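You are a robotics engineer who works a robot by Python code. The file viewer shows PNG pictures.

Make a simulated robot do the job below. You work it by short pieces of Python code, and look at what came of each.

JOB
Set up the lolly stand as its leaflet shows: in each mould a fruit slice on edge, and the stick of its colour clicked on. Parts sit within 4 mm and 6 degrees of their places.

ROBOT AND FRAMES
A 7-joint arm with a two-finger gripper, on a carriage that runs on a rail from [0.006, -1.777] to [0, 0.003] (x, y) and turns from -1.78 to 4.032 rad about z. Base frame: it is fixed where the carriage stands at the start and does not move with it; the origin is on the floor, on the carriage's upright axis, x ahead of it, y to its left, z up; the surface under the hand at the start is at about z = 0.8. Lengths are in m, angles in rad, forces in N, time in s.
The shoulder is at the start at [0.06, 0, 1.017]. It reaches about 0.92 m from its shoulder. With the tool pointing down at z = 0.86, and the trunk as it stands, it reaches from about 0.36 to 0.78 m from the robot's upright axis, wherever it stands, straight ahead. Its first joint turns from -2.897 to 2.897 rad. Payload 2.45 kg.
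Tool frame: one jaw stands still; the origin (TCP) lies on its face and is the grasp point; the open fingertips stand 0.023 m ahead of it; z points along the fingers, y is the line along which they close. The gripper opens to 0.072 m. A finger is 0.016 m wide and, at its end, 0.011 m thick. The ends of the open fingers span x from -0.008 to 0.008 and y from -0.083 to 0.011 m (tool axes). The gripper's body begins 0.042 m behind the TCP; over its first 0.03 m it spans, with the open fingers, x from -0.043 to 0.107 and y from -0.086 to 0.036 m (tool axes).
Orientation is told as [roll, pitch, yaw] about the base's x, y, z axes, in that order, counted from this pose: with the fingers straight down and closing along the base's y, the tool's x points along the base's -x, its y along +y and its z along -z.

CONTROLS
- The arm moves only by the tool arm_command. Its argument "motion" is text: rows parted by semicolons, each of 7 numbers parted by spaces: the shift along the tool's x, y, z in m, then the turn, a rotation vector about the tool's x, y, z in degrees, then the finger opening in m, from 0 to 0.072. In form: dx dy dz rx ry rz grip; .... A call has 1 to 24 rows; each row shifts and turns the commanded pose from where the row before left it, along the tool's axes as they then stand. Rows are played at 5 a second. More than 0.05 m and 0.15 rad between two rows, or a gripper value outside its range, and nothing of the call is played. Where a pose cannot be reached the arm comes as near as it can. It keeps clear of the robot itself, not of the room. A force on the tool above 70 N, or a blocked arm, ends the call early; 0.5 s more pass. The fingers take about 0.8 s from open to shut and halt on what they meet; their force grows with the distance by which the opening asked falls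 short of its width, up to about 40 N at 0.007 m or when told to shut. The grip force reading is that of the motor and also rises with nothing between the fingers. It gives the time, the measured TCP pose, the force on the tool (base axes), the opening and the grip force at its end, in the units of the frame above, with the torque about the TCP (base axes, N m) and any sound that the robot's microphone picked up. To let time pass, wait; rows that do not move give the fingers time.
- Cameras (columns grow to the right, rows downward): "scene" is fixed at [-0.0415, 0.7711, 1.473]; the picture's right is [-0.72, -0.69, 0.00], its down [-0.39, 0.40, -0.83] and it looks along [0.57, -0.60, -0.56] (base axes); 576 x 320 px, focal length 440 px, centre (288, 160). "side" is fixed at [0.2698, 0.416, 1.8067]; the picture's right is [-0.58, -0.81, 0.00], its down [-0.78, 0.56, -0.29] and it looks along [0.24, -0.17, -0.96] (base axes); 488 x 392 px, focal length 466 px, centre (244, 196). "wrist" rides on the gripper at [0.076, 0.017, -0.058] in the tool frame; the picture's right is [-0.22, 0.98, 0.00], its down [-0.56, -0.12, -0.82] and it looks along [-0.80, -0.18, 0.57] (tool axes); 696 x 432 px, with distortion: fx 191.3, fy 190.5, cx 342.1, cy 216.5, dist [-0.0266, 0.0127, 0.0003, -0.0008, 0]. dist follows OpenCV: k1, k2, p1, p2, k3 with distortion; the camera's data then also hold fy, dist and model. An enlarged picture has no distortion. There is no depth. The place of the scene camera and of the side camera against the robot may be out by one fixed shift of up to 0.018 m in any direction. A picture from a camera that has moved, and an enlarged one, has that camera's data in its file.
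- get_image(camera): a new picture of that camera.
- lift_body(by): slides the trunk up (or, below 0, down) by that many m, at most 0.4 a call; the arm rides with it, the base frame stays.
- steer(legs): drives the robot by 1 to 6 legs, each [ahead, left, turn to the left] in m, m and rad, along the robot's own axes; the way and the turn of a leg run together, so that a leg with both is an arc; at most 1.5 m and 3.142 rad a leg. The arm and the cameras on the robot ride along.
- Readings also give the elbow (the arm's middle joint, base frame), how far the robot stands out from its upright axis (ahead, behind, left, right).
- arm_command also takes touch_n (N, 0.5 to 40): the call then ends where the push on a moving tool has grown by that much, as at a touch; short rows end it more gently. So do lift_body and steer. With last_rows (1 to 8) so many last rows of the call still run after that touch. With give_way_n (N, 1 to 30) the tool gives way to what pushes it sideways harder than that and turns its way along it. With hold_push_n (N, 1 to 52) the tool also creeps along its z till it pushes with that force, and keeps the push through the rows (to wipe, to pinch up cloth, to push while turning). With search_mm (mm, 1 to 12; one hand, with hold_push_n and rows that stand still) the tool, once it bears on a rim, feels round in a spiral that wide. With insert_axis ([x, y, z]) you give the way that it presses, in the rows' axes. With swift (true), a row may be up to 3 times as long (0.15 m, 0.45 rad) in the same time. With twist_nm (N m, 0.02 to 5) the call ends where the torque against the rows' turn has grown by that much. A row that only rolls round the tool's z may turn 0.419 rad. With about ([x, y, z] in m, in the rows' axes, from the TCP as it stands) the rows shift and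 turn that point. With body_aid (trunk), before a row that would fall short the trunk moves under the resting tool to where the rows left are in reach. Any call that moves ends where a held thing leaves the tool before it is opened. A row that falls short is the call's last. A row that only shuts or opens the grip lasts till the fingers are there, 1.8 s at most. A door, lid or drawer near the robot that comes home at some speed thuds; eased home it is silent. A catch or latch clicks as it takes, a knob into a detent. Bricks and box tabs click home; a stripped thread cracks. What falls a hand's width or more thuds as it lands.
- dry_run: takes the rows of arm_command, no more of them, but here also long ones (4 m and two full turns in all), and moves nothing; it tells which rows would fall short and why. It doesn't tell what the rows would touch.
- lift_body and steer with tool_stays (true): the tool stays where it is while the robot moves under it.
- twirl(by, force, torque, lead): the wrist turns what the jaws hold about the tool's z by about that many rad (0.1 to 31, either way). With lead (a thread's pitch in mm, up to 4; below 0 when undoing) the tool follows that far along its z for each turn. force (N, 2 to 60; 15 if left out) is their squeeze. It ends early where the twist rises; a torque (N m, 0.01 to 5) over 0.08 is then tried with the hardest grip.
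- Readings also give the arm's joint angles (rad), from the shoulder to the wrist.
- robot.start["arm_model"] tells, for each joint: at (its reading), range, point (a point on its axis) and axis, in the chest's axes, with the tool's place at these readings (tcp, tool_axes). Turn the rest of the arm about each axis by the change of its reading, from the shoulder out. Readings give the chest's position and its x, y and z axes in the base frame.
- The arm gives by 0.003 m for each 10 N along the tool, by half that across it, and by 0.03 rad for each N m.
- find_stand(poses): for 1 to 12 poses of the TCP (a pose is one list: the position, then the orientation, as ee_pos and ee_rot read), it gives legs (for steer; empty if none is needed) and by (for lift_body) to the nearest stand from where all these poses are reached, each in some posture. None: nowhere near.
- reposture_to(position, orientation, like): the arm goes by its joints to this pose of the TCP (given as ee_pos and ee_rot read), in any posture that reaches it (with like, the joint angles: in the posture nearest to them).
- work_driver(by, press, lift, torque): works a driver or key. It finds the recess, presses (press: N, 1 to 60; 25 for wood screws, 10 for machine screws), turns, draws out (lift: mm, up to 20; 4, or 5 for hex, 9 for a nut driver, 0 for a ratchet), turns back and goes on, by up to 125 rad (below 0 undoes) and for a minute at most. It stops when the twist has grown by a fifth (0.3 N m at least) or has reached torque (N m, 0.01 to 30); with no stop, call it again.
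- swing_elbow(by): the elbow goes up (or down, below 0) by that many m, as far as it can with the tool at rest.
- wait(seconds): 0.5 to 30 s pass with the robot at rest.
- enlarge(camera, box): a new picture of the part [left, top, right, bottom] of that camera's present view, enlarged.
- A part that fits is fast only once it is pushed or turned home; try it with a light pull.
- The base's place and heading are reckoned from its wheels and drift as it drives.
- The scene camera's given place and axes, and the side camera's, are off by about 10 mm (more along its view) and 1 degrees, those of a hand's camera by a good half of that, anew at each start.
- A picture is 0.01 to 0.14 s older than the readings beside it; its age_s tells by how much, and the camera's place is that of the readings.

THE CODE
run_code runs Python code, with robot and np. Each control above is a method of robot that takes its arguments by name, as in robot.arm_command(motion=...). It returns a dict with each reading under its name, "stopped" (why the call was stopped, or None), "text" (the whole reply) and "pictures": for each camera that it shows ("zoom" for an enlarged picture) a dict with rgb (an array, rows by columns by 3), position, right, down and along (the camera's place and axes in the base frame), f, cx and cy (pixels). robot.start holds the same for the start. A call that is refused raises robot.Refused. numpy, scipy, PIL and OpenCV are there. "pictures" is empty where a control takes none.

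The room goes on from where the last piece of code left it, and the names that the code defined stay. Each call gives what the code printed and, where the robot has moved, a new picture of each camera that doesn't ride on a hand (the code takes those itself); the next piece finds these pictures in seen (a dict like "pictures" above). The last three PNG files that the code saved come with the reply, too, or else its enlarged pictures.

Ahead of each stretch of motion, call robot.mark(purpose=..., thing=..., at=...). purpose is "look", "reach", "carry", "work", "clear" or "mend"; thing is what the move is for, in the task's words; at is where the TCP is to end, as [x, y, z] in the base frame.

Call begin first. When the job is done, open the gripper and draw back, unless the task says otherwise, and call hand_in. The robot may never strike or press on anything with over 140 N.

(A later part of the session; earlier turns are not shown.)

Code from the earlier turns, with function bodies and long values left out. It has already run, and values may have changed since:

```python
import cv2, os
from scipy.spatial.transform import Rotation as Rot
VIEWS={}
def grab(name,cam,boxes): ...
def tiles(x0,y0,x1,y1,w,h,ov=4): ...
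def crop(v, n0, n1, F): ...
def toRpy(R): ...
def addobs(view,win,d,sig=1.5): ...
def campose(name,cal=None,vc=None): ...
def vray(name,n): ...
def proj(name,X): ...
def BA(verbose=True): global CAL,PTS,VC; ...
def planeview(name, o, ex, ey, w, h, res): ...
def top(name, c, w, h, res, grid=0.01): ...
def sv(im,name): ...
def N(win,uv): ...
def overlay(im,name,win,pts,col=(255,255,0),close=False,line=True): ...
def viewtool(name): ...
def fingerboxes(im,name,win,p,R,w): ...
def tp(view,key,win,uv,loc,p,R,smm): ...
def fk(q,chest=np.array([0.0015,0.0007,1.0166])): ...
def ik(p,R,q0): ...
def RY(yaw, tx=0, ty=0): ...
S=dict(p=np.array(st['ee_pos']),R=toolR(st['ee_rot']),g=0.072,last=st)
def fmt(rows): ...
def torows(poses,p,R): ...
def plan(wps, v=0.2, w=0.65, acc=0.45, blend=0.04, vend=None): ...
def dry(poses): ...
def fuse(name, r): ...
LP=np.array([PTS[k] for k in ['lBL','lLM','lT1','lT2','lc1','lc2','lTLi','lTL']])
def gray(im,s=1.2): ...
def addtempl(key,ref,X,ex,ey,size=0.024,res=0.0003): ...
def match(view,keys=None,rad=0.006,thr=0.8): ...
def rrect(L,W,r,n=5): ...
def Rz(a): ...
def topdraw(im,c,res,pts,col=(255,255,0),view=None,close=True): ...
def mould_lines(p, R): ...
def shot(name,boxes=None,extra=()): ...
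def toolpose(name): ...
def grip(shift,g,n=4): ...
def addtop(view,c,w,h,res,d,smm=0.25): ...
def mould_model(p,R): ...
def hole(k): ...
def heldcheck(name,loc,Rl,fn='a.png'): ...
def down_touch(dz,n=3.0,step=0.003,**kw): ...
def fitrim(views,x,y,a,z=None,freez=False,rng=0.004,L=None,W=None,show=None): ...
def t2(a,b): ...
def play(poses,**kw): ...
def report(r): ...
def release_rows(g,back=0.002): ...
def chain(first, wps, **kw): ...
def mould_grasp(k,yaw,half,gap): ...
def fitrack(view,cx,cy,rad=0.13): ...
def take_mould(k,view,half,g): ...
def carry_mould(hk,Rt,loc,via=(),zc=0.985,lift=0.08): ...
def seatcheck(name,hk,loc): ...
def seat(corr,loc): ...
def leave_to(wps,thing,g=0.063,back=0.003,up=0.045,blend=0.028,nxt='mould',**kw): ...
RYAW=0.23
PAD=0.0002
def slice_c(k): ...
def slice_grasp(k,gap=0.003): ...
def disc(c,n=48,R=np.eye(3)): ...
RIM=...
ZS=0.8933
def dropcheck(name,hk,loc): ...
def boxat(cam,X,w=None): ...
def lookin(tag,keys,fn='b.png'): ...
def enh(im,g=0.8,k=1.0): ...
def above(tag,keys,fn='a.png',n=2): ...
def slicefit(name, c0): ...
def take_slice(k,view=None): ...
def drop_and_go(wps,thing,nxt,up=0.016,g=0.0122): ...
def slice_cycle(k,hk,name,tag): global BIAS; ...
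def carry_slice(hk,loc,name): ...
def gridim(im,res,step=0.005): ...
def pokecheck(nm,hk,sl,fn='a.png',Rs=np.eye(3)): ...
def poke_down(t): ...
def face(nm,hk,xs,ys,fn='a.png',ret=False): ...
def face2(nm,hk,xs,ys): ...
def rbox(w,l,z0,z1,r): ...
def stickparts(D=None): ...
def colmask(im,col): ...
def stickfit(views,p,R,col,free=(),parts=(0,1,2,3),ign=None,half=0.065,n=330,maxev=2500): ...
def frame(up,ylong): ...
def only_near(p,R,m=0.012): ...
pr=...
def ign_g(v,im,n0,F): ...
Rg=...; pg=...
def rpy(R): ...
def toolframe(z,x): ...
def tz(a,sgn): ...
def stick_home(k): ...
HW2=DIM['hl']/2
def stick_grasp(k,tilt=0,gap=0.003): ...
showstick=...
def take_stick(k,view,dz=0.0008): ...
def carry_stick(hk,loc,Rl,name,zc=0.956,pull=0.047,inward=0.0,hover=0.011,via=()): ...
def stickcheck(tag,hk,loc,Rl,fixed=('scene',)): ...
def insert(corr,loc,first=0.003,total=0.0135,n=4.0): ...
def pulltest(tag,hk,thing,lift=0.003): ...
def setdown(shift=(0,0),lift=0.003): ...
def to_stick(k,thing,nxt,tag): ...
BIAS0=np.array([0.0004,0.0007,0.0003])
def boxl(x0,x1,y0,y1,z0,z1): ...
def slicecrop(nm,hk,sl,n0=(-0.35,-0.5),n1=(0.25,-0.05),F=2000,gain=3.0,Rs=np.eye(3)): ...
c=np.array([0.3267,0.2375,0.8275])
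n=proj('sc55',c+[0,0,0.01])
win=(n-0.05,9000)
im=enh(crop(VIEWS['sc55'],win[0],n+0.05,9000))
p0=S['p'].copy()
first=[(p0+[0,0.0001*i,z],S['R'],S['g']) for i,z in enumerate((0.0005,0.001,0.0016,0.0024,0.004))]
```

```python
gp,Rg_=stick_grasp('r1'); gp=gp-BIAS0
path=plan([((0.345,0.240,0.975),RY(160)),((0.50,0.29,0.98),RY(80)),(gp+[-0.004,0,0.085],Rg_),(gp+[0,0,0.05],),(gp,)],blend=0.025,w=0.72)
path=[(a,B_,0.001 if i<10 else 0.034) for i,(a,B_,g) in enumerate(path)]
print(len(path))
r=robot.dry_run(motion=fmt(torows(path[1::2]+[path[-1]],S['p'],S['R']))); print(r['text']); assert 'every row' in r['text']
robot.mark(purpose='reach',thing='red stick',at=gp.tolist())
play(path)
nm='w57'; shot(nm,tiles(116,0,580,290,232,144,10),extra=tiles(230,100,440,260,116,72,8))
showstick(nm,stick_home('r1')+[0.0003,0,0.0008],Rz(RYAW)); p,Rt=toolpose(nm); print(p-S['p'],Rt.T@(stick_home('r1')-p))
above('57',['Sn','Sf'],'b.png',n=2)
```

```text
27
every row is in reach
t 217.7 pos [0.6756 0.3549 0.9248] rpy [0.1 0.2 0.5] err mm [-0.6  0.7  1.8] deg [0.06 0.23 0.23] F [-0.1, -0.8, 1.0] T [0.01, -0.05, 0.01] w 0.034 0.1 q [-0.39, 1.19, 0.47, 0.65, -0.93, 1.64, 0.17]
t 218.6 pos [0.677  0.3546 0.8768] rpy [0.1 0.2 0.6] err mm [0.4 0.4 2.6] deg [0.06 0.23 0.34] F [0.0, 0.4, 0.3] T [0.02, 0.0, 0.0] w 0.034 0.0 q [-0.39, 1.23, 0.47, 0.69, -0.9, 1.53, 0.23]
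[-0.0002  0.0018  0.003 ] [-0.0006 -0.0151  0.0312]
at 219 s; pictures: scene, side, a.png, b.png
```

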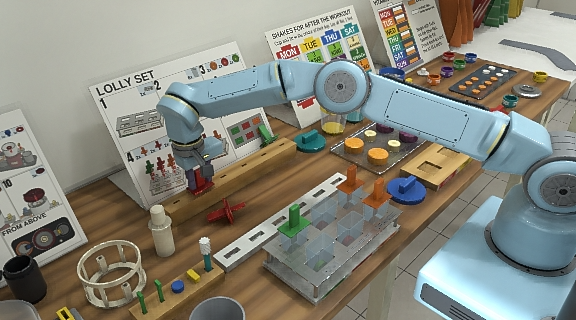

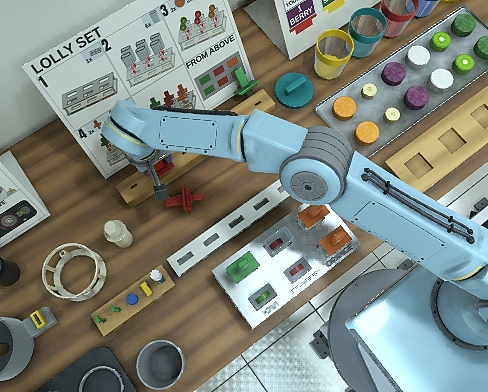

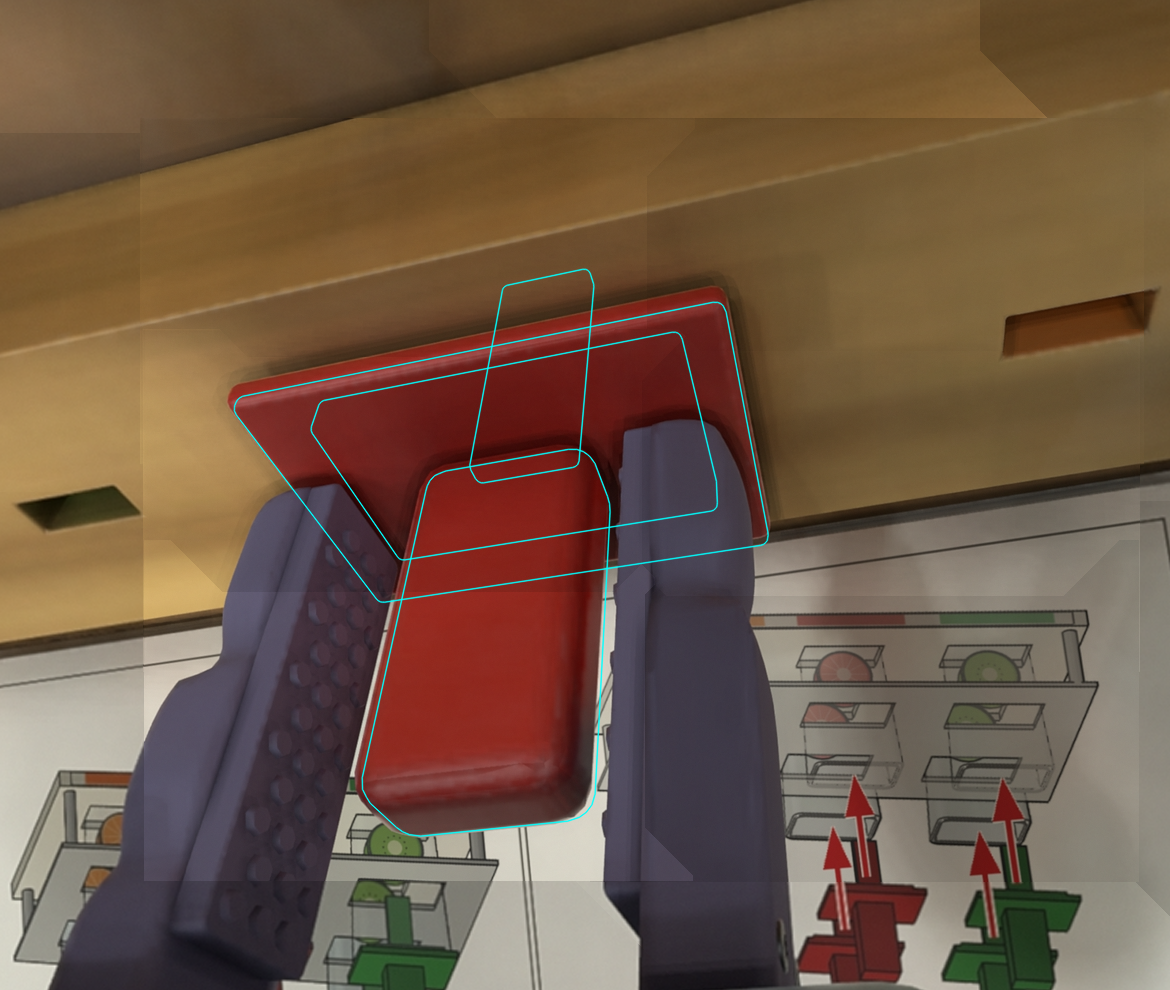

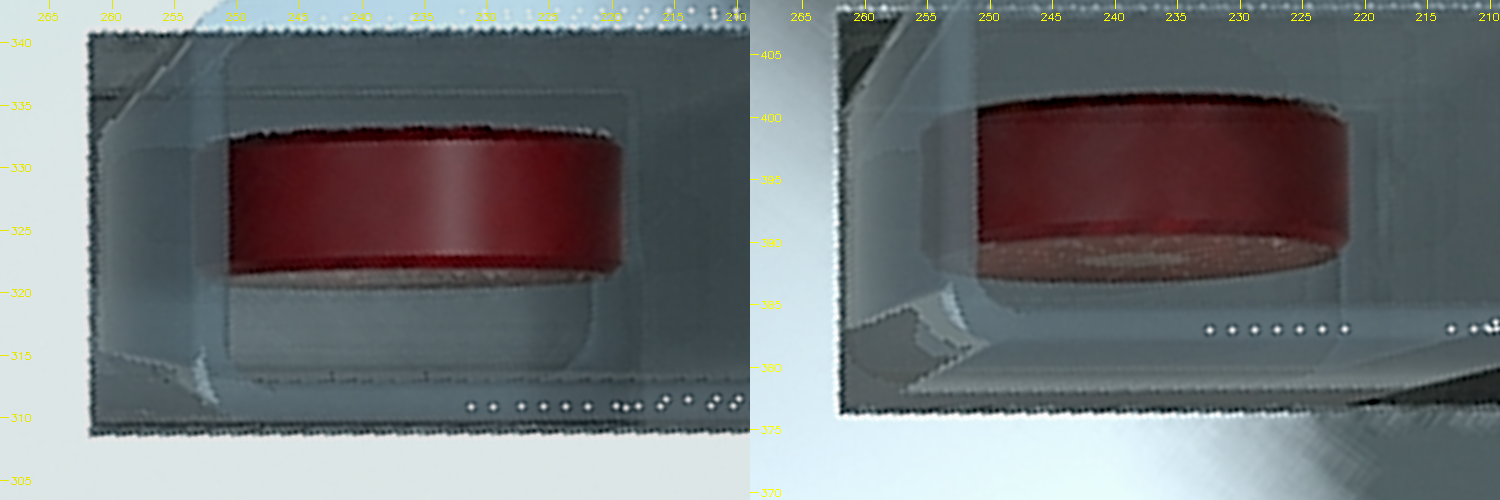

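```python
p,Rt=toolpose('w57'); h=stick_home('r1')
pp,Rr,D_,im,c=stickfit(['w57'],h,Rz(RYAW),'r',parts=(0,1),ign=only_near(h,Rz(RYAW)),half=0.05,n=400)
print(pp,(pp-h)*1000,np.degrees(Rot.from_matrix(Rr).as_rotvec()),c,Rt.T@(pp-p))
showstick('w57',pp,Rr)
```

```text
[0.677  0.3413 0.843 ] [-0.047   0.3732 -3.0296] [4.7103 4.3726 3.6557] 5059.025612356483 [-0.0005 -0.0147  0.0342]
at 219 s; pictures: a.png
```

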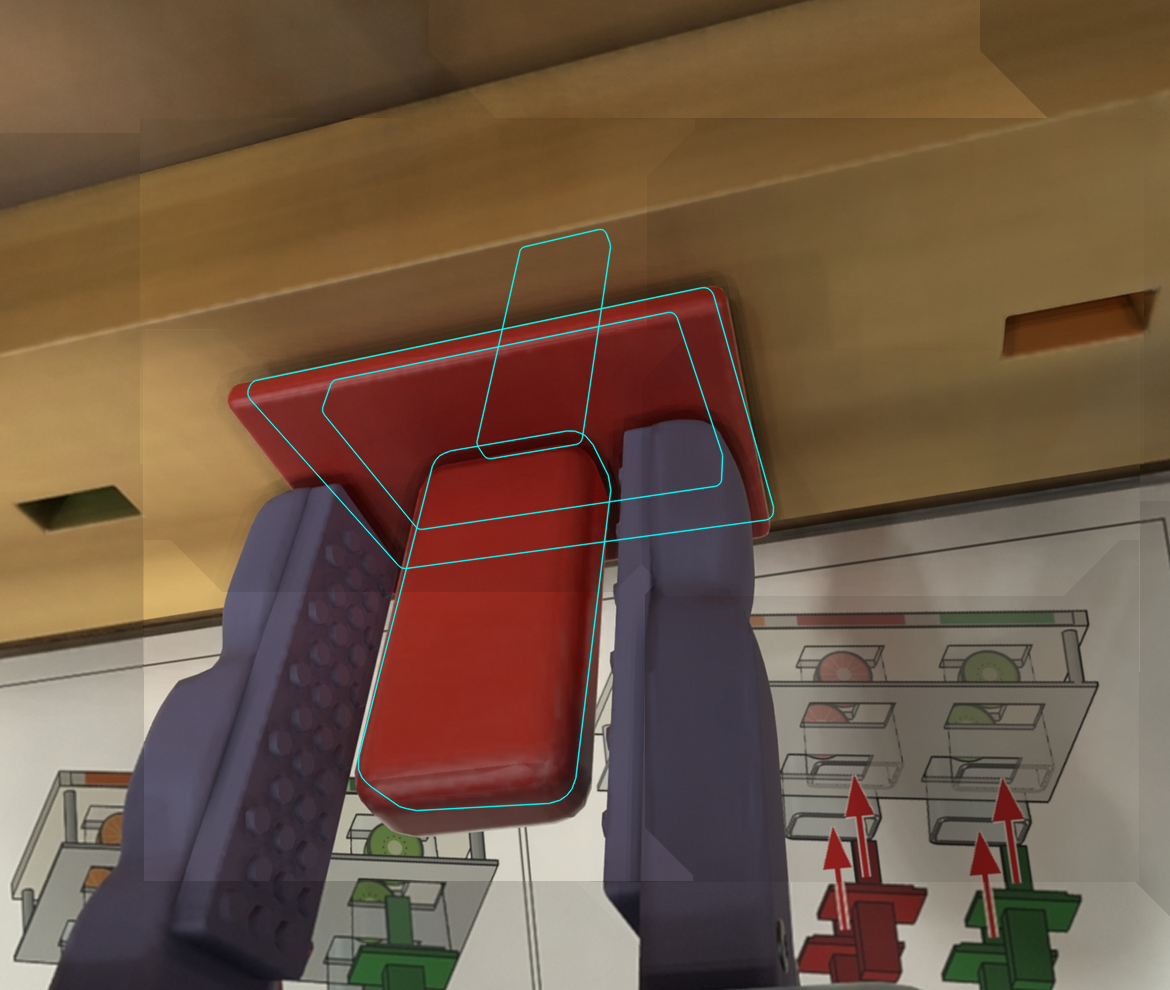

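```python
showstick('w57',h+[-0.0007,-0.0002,0.0],Rz(RYAW))
grab('sc57','scene',[boxat('scene',h+[0,0,0.02])]); n=proj('sc57',h+[0,0,0.02])
showstick('sc57',h+[-0.0007,-0.0002,0.0],Rz(RYAW),'b.png',(n-0.05,8000),n+0.05)
```

```text
at 219 s; pictures: a.png, b.png
```

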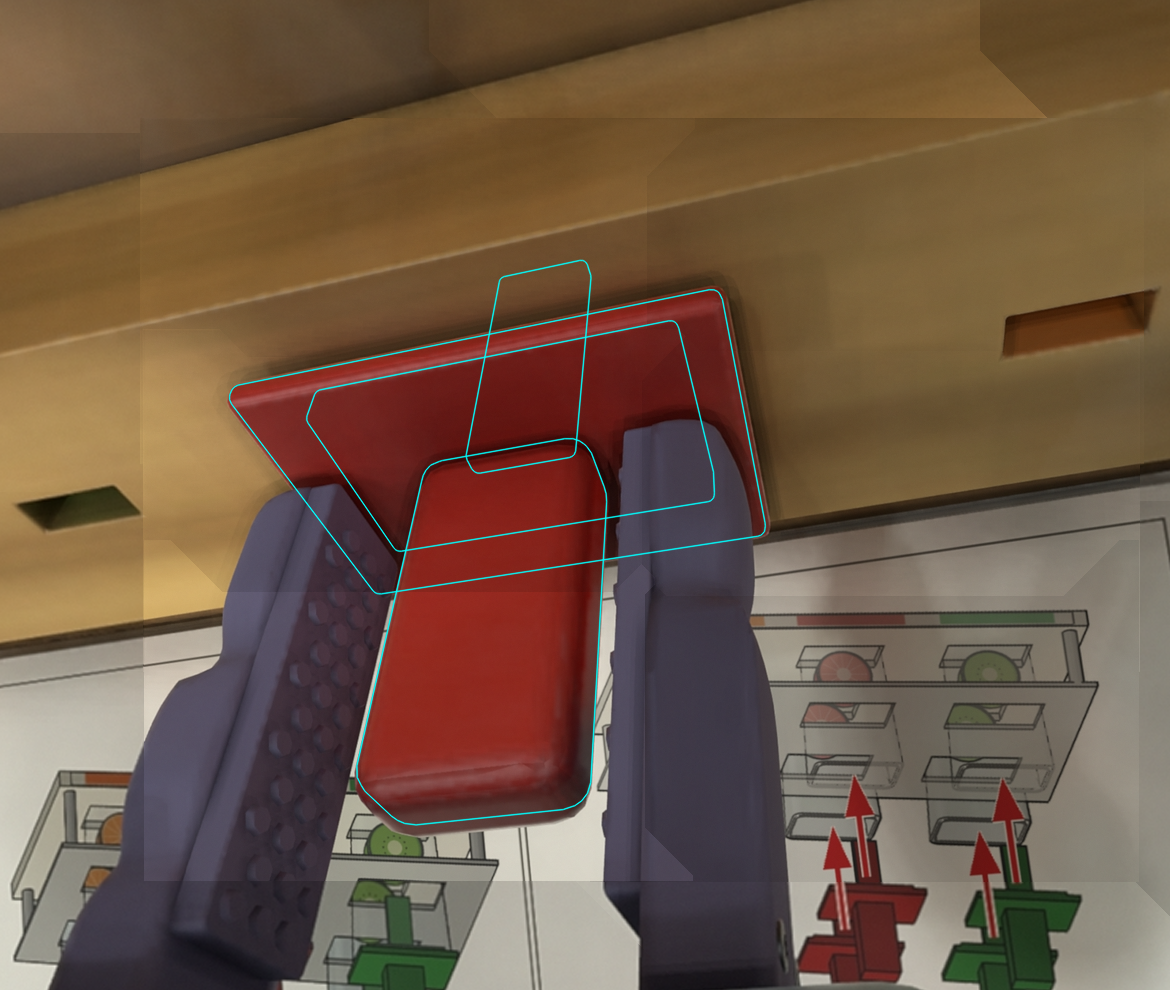

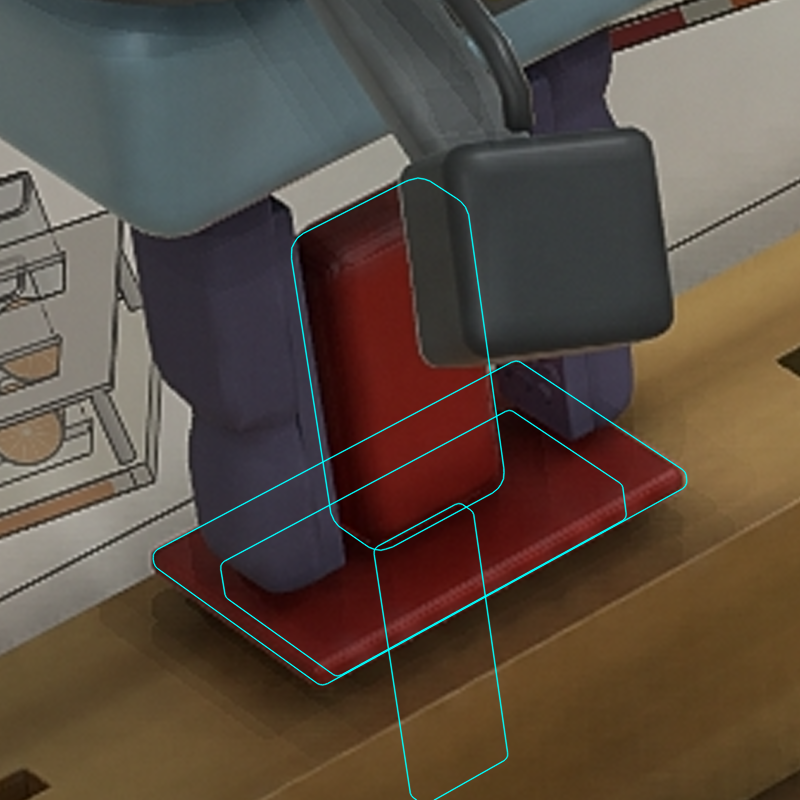

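```python
robot.mark(purpose='reach',thing='red stick',at=(S['p']+[0,-0.004,0]).tolist())
loc,Rl=take_stick('r1','w57',dz=0.0003); loc[0]+=0.0006; loc[1]=-0.0108; print(loc)
assert 0.019<S['last']['width']<0.023
RIM['Sn']=(0.3232,0.2375,0.3,ZS)
carry_stick('Sn',loc,Rl,'red stick',pull=0.05,via=[((0.43,0.262,0.956+0.034),)])
ps,Rs_,rc=stickcheck('58','Sn',loc,Rl)
```

```text
t 220.0 pos [0.6754 0.3506 0.8757] rpy [-0.3 -0.2  0.6] err mm [-1.2  0.5  1.5] deg [-0.34 -0.23  0.4 ] F [-0.6, 0.1, 0.0] T [0.05, 0.01, -0.01] w 0.0206 37.5 q [-0.38, 1.22, 0.47, 0.72, -0.9, 1.51, 0.25]
    mean force: [0.33, 0.26, 0.54]
[ 0.     -0.0108  0.0309]
t 223.7 pos [0.3227 0.2476 0.9362] rpy [ 0.  -0.1  0.5] err mm [-0.1 -0.   1.3] deg [ 0.   -0.11  0.25] F [-0.6, -1.0, 0.0] T [0.01, 0.02, 0.03] w 0.0206 37.2 q [-0.22, 0.42, 0.65, 2.3, -0.65, 0.64, 1.07]
rack [-0.0002 -0.    ] (np.float32(4.7), np.float32(3.1)) stick - rim mm [-0.1254 -0.6477 11.4377]
at 224 s; pictures: scene, side, a.png, b.png
```

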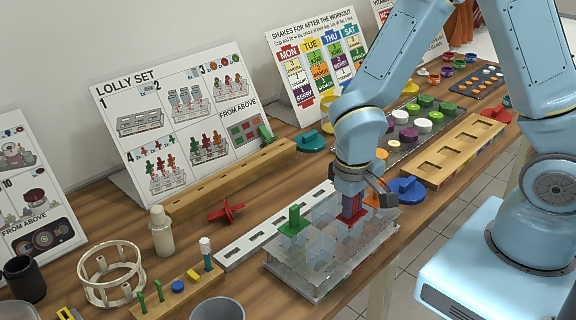

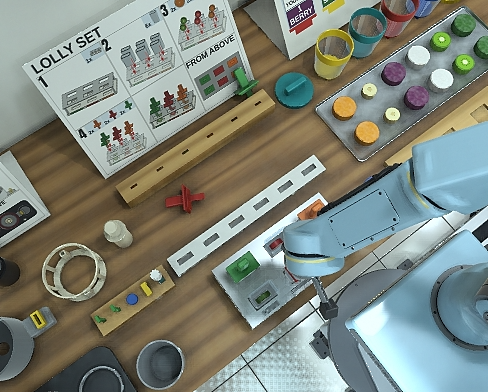

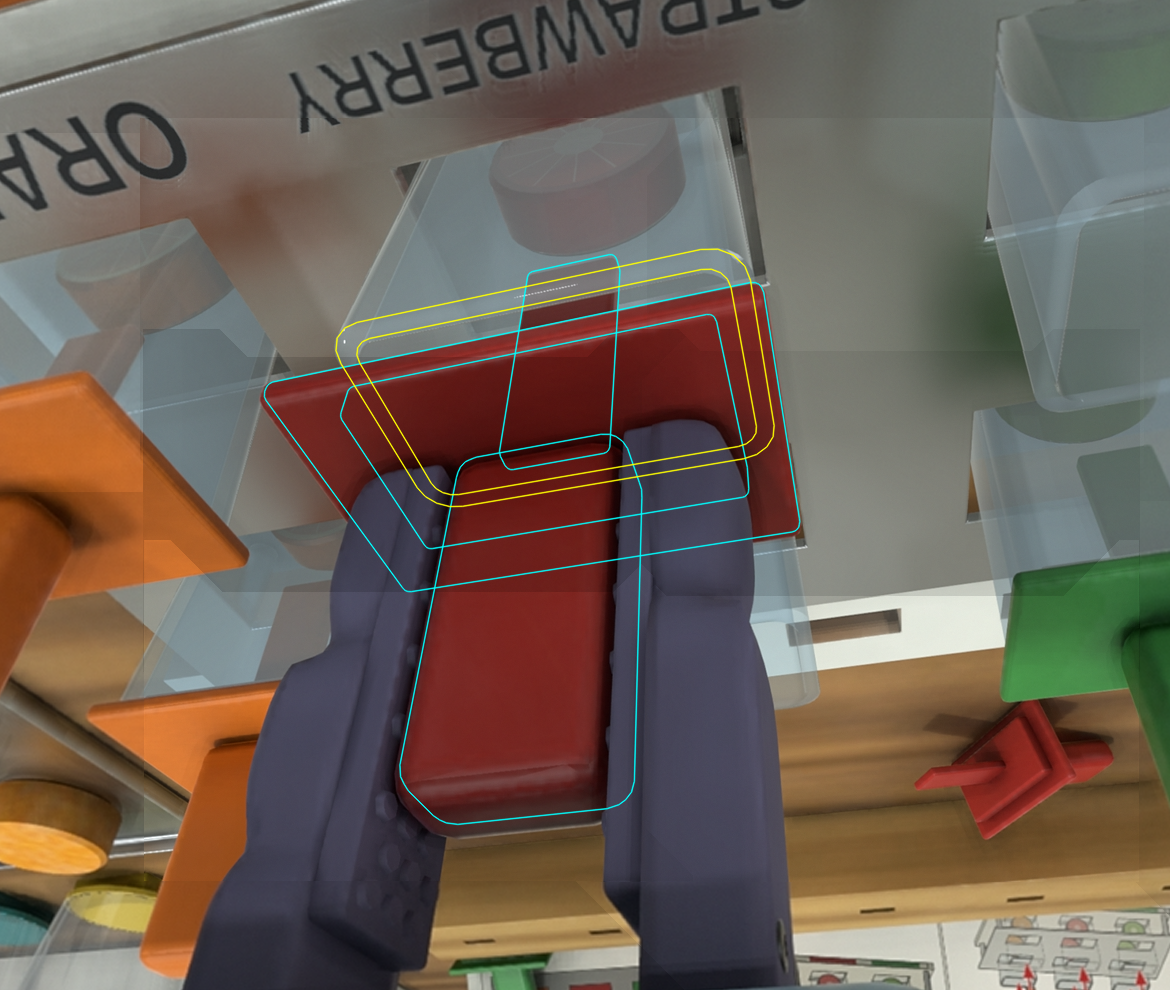

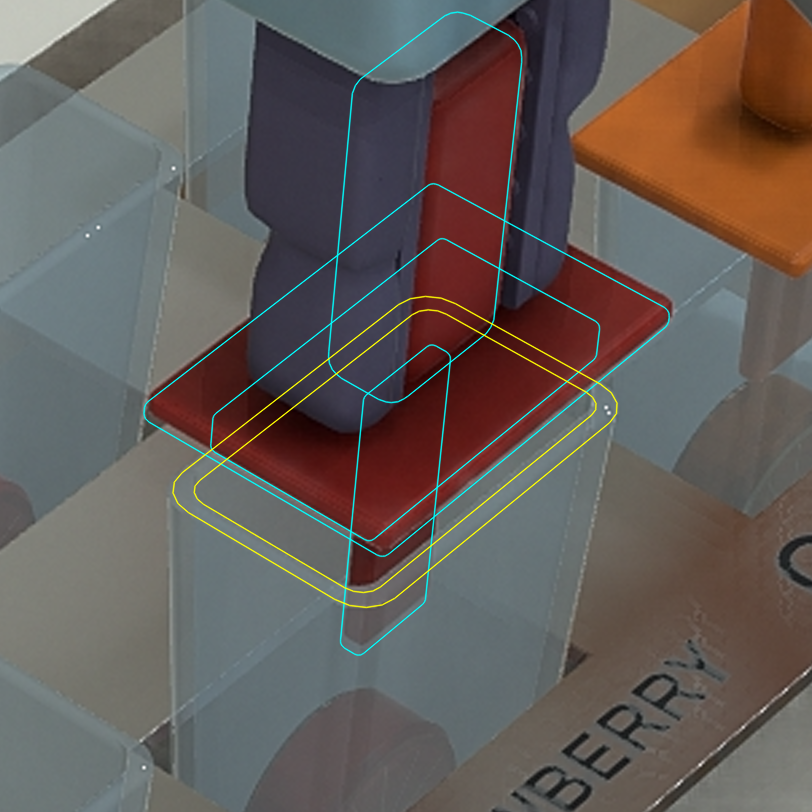

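```python
loc[2]=0.0302
robot.mark(purpose='work',thing='red stick',at=[0.3229,0.2482,0.9235])
r=insert([0.0001,0.0006],loc,total=0.0165)
if 'snap' in r['text']:
    pulltest('59','Sn','red stick')
```

```text
t 226.2 pos [0.3235 0.2486 0.9246] rpy [-0.1 -0.1  0.6] err mm [0.6 0.4 0. ] deg [-0.11 -0.12  0.37] F [0.3, -0.2, 0.2] T [-0.02, -0.01, -0.01] w 0.0206 37.7 q [-0.25, 0.44, 0.62, 2.31, -0.67, 0.61, 1.11]
    heard: snap
    stopped in row 10: the force on the tool changed by as much as was asked; the commanded pose now lies on the row's line, as far along as the tool got
plate over rim mm 1.0999999999999899
t 226.8 pos [0.3235 0.2483 0.9265] rpy [ 0.  -0.1  0.6] err mm [ 0.6  0.1 -1.1] deg [ 0.   -0.11  0.37] F [-1.4, -0.2, 0.0] T [0.02, -0.01, -0.01] w 0.0206 37.7 q [-0.24, 0.43, 0.63, 2.31, -0.67, 0.61, 1.1]
at 227 s; pictures: scene, side, a.png
```

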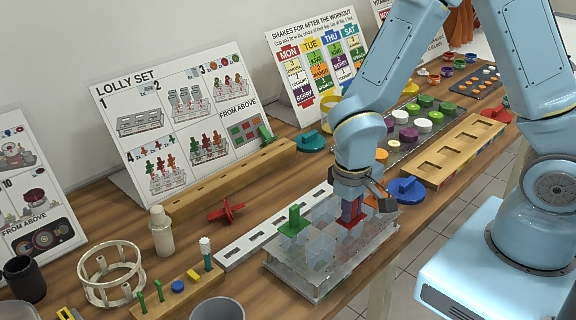

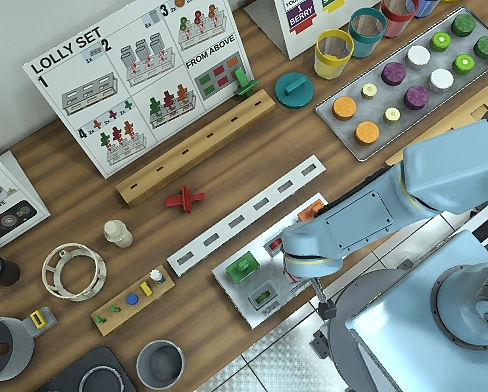

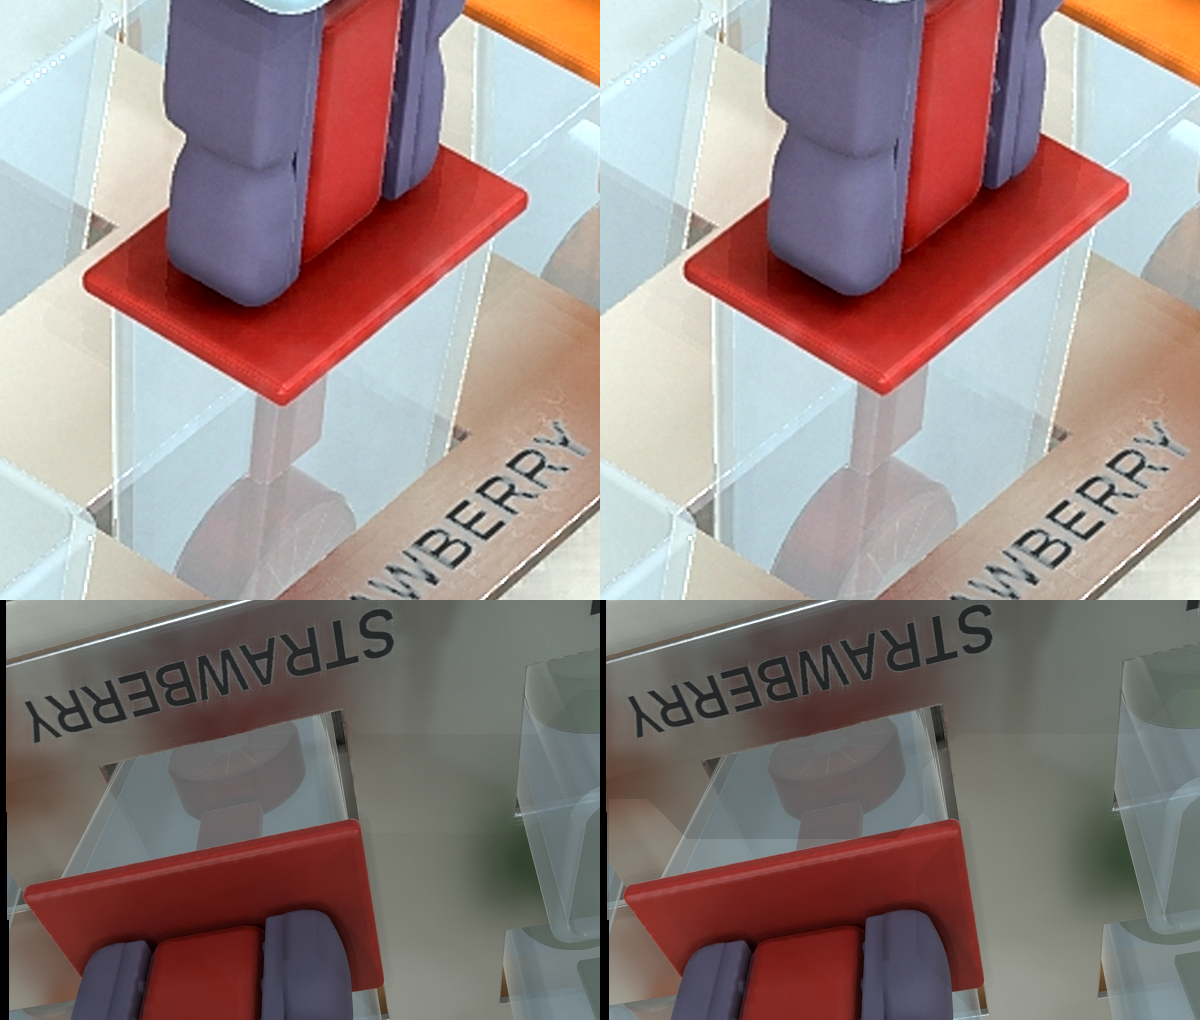

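```python
robot.mark(purpose='carry',thing='red stick',at=(S['p']+[-0.0005,0.0014,-0.003]).tolist())
setdown((-0.0005,0.0014))
grab('sc60g','scene',[boxat('scene',pg)]); grab('sd60g','side',[boxat('side',pg)])
for nm,fn in (('sc60g','a.png'),('sd60g','b.png')):
    n=proj(nm,pg); showstick(nm,pg,Rg,fn,(n-0.06,7000),n+0.06)
print(pg,Rg,pr,Rr)
```

```text
t 228.2 pos [0.3227 0.2501 0.9256] rpy [-0.1 -0.1  0.6] err mm [0.3 0.5 0. ] deg [-0.11 -0.12  0.37] F [-0.4, 0.4, 0.9] T [-0.02, -0.02, 0.0] w 0.0206 37.4 q [-0.25, 0.44, 0.62, 2.31, -0.67, 0.61, 1.12]
    stopped in row 5: the force on the tool changed by as much as was asked; the commanded pose now lies on the row's line, as far along as the tool got
[0.7328 0.0655 0.8272] [[ 0.6812 -0.0801  0.7277]
 [ 0.0936  0.9954  0.022 ]
 [-0.7261  0.0531  0.6856]] [0.5916 0.3315 0.8162] [[ 0.9951 -0.0605  0.0787]
 [ 0.0668  0.9946 -0.0796]
 [-0.0735  0.0844  0.9937]]
at 228 s; pictures: scene, side, a.png, b.png
```

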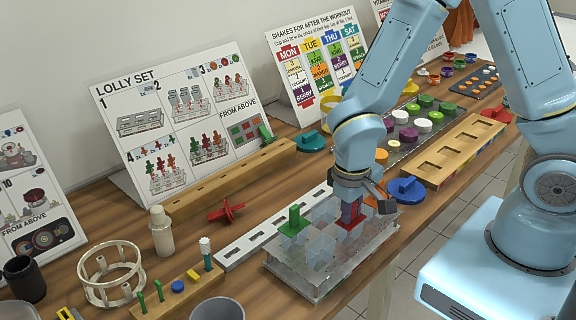

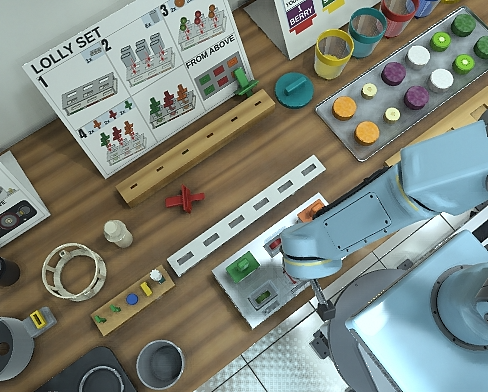

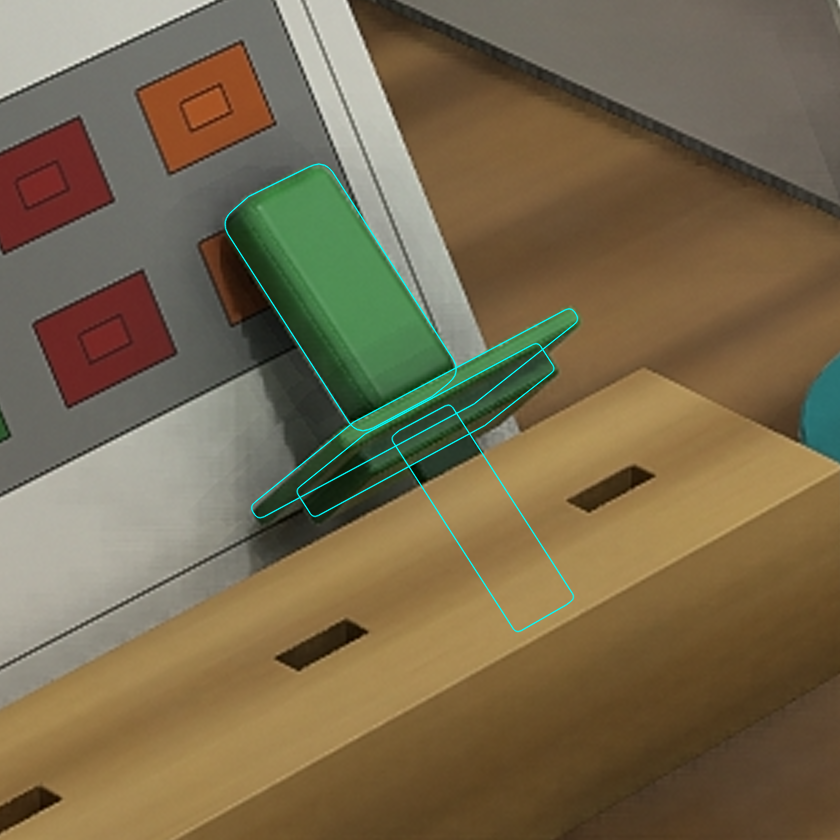

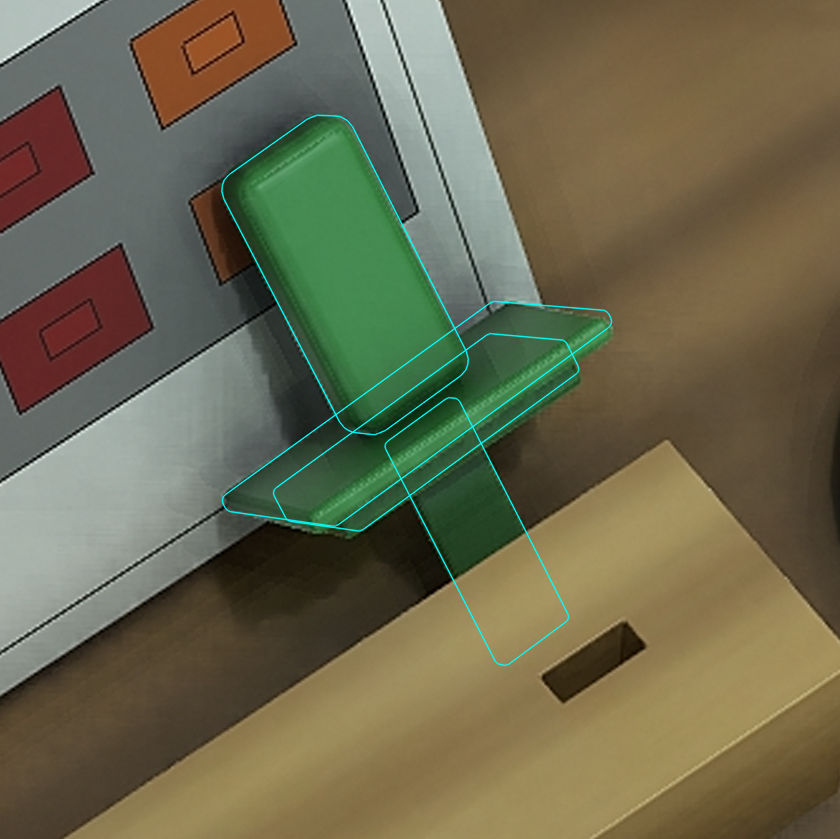

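```python
Rred=np.array([[0.123,0.221,0.968],[0.872,-0.490,0],[0.474,0.843,-0.253]]).T; Rred=Rot.from_matrix(Rred).as_matrix(); print(np.linalg.det(Rred),Rred)
c=np.array([0.3229,0.2389,ZS]); grab('sc60','scene',[boxat('scene',c)]); n=proj('sc60',c)
showstick('sc60',c,Rz(0.3),'a.png',(n-0.058,7000),n+0.058)
print(LP if not hasattr(LP,'shape') else LP)
def ray(nm,n):
    o,Rc=campose(nm); d=Rc@np.array([n[0],n[1],1.]); return o,d/np.linalg.norm(d)
def tri(rs):
    A=sum(np.eye(3)-np.outer(d,d) for o,d in rs); b=sum((np.eye(3)-np.outer(d,d))@o for o,d in rs); X=np.linalg.solve(A,b)
    return X,[round(np.linalg.norm(np.cross(X-o,d))*1000,2) for o,d in rs]
n1=proj('sc60g',pg)-0.06; n2=proj('sd60g',pg)-0.06
pairs=[((144,270),(121,244)),((176,353),(153,328)),((70,408),(20,412)),((171,173),(163,128)),((275,124),(296,44)),((136,91),(131,41)),((199,241),(189,201)),((231,325),(220,285))]
P_l=[]
for a,b in pairs:
    X,e=tri([ray('sc60g',n1+np.array(a)/7000),ray('sd60g',n2+np.array(b)/7000)]); P_l.append(X); print(np.round(X,4),e,round((X[0]-0.7435-0.571*(X[2]-0.8035))*1000,1))
```

```text
0.9999999999999998 [[ 0.1235  0.8718  0.4741]
 [ 0.2208 -0.4899  0.8434]
 [ 0.9675  0.0005 -0.2529]]
[[0.7453 0.4517 0.8005]
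 [0.8132 0.4431 0.9224]
 [0.8795 0.3076 1.0358]
 [0.8806 0.1715 1.0355]
 [0.8132 0.3082 0.923 ]
 [0.8131 0.1749 0.9231]
 [0.8774 0.4438 1.0389]
 [0.8955 0.4527 1.0639]]
[0.7718 0.0938 0.8538] [np.float64(0.16), np.float64(0.16)] -0.5
[0.764  0.0939 0.8403] [np.float64(0.01), np.float64(0.01)] -0.5
[0.7641 0.1188 0.8399] [np.float64(0.29), np.float64(0.29)] -0.1
[0.7783 0.0807 0.8653] [np.float64(0.14), np.float64(0.14)] -0.4
[0.7786 0.0556 0.8649] [np.float64(0.02), np.float64(0.02)] 0.0
[0.7864 0.0806 0.8784] [np.float64(0.0), np.float64(0.0)] 0.1
[0.7713 0.0812 0.8546] [np.float64(0.16), np.float64(0.16)] -1.4
[0.7639 0.0812 0.8406] [np.float64(0.07), np.float64(0.07)] -0.8
at 228 s; pictures: a.png
```

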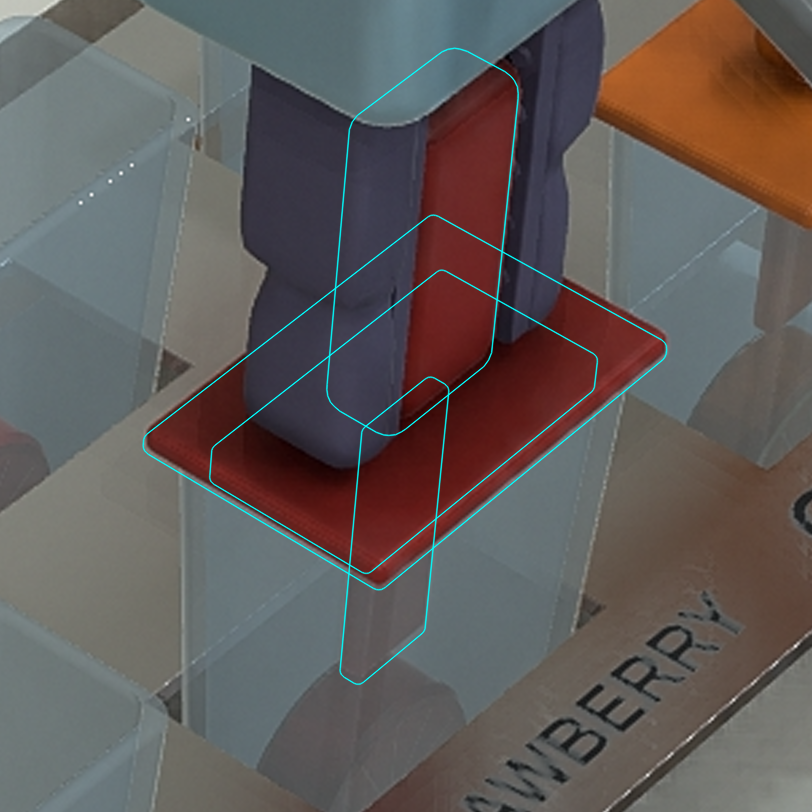

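```python
def bx(x0,x1,y0,y1,z0,z1): return np.array([[x,y,z] for x in (x0,x1) for y in (y0,y1) for z in (z0,z1)])
def hand(g): return dict(fix=bx(-.008,.008,0,.0115,-.042,.024),mov=bx(-.008,.008,-g-.0115,-g,-.042,.024),body=bx(-.022,.022,-.086,.036,-.075,-.042),box=bx(-.043,-.02,-.02,.02,-.1,-.042),cam=bx(.068,.107,-.002,.036,-.092,-.042))
nl=np.array([-1,0,0.571]); nl/=np.linalg.norm(nl); ol=np.array([0.743,0,0.8035])
yg=Rg[:,1]; zg=np.array([0,0,-1.])-yg*(-yg[2]); zg/=np.linalg.norm(zg); RG=np.c_[np.cross(yg,zg),yg,zg]
print(np.degrees(rpy(RG)))
def ggrasp(xc,zt,gap=0.003):
    # point in the stick's mid-plane, at x=xc, z=zt+0.024
    q=np.array([xc,0,zt]); q[1]=pg[1]-((xc-pg[0])*yg[0]+(zt-pg[2])*yg[2])/yg[1]
    return q-zg*0.024+yg*(HW2+PAD+gap)
gpG=ggrasp(0.7452,0.8355); print(gpG,RG.T@(pg-gpG),Rg.T@(gpG-pg))
for k,P_ in hand(0.031).items():
    W=P_@RG.T+gpG; print(k,'leaflet',round(((W-ol)@nl).min()*1000,1),'plate',round((((W-pg)@Rg[:,2]).min()-0.003)*1000,1))
p0=S['p'].copy(); R=S['R']; rel,_=release_rows(0.031,0.003); q=p0+R[:,1]*0.003+[0,0,0.062]
pre=gpG-zg*0.012-BIAS0
pathG=chain(rel,[(q,),((0.48,0.19,0.99),),(pre-zg*0.06+[-0.012,0,0],RG),(pre-zg*0.02,),(pre,)],blend=0.022)
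print(len(pathG)); dry(pathG[:24])
for a,B_,g in pathG: print(np.round(a,4),g)
```

```text
[3.0457 0.     4.6005]
[0.7442 0.0787 0.8602] [ 0.0124 -0.014   0.0323] [-0.015   0.014   0.0312]
fix leaflet 8.4 plate 5.9
mov leaflet 4.3 plate 5.9
body leaflet 20.4 plate 41.0
box leaflet 8.6 plate 71.6
cam leaflet 106.4 plate -20.8
20
every row is in reach
[0.3224 0.2496 0.9256] 0.031
[0.3224 0.2511 0.9256] 0.031
[0.3224 0.2513 0.9342] 0.031
[0.3224 0.2519 0.9594] 0.031
[0.333  0.2484 0.986 ] 0.031
[0.3672 0.2348 0.9883] 0.031
[0.403  0.2206 0.9888] 0.031
[0.4389 0.2063 0.9894] 0.031
[0.4746 0.192  0.9893] 0.031
[0.5092 0.1766 0.9833] 0.031
[0.5435 0.1608 0.9753] 0.031
[0.5778 0.145  0.9674] 0.031
[0.6121 0.1293 0.9595] 0.031
[0.6464 0.1135 0.9516] 0.031
[0.6807 0.0978 0.9437] 0.031
[0.715  0.082  0.9357] 0.031
[0.7364 0.0751 0.9163] 0.031
[0.7431 0.0763 0.8922] 0.031
[0.7439 0.0771 0.8771] 0.031
[0.7438 0.0773 0.8719] 0.031
at 228 s; pictures: scene, side
```

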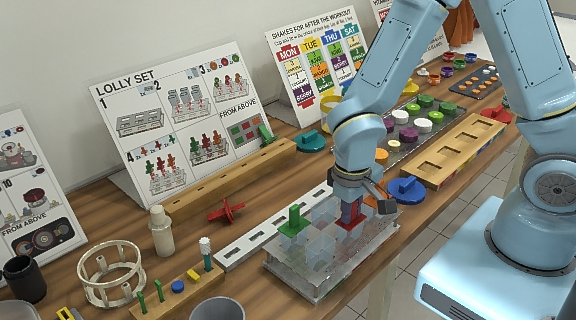

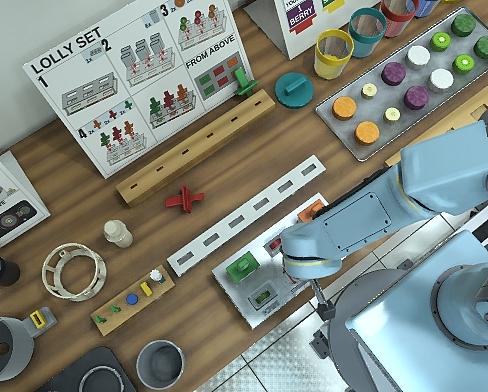

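```python
q=p0+R[:,1]*0.003+[0,0,0.066]; pre=gpG-zg*0.012+yg*0.001-BIAS0
pathG=chain(rel,[(q,),((0.48,0.195,0.99),),(pre-zg*0.06+[-0.012,0,0],RG),(pre-zg*0.02,),(pre,)],blend=0.02)
robot.mark(purpose='clear',thing='red stick',at=q.tolist()); play(pathG[:1])
robot.mark(purpose='reach',thing='green stick',at=gpG.tolist()); play(pathG[1:])
nm='w61'; shot(nm,tiles(116,0,580,290,232,144,10),extra=tiles(230,100,440,260,116,72,8))
showstick(nm,pg,Rg); p,Rt=toolpose(nm); print(p-S['p'],Rt.T@(pg-p),np.degrees(Rot.from_matrix(RG.T@Rt).as_rotvec()))
grab('sc61','scene',[boxat('scene',pg+[0.01,0,0.02],64)]); n=proj('sc61',pg+[0.01,0,0.02]); showstick('sc61',pg,Rg,'b.png',(n-0.065,7000),n+0.065)
```

```text
t 228.8 pos [0.3226 0.2502 0.9256] rpy [-0.1 -0.1  0.6] err mm [0.2 0.6 0. ] deg [-0.11 -0.12  0.37] F [0.0, -0.2, -1.5] T [-0.02, -0.01, 0.03] w 0.0312 0.1 q [-0.25, 0.44, 0.62, 2.31, -0.67, 0.61, 1.12]
    mean force: [0.08, 0.05, 0.3]
t 233.1 pos [0.7441 0.0799 0.8716] rpy [ 2.8 -0.1  4.6] err mm [ 0.3  1.6 -0.3] deg [-0.29 -0.14  0.04] F [0.3, 0.5, 0.7] T [0.0, -0.01, 0.0] w 0.0312 0.0 q [0.09, 1.15, 0.49, 0.92, -0.83, 1.36, -0.15]
[ 0.0009  0.0018 -0.0001] [ 0.0132 -0.0157  0.044 ] [ 0.3309 -0.1937 -0.0791]
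at 233 s; pictures: scene, side, a.png, b.png
```

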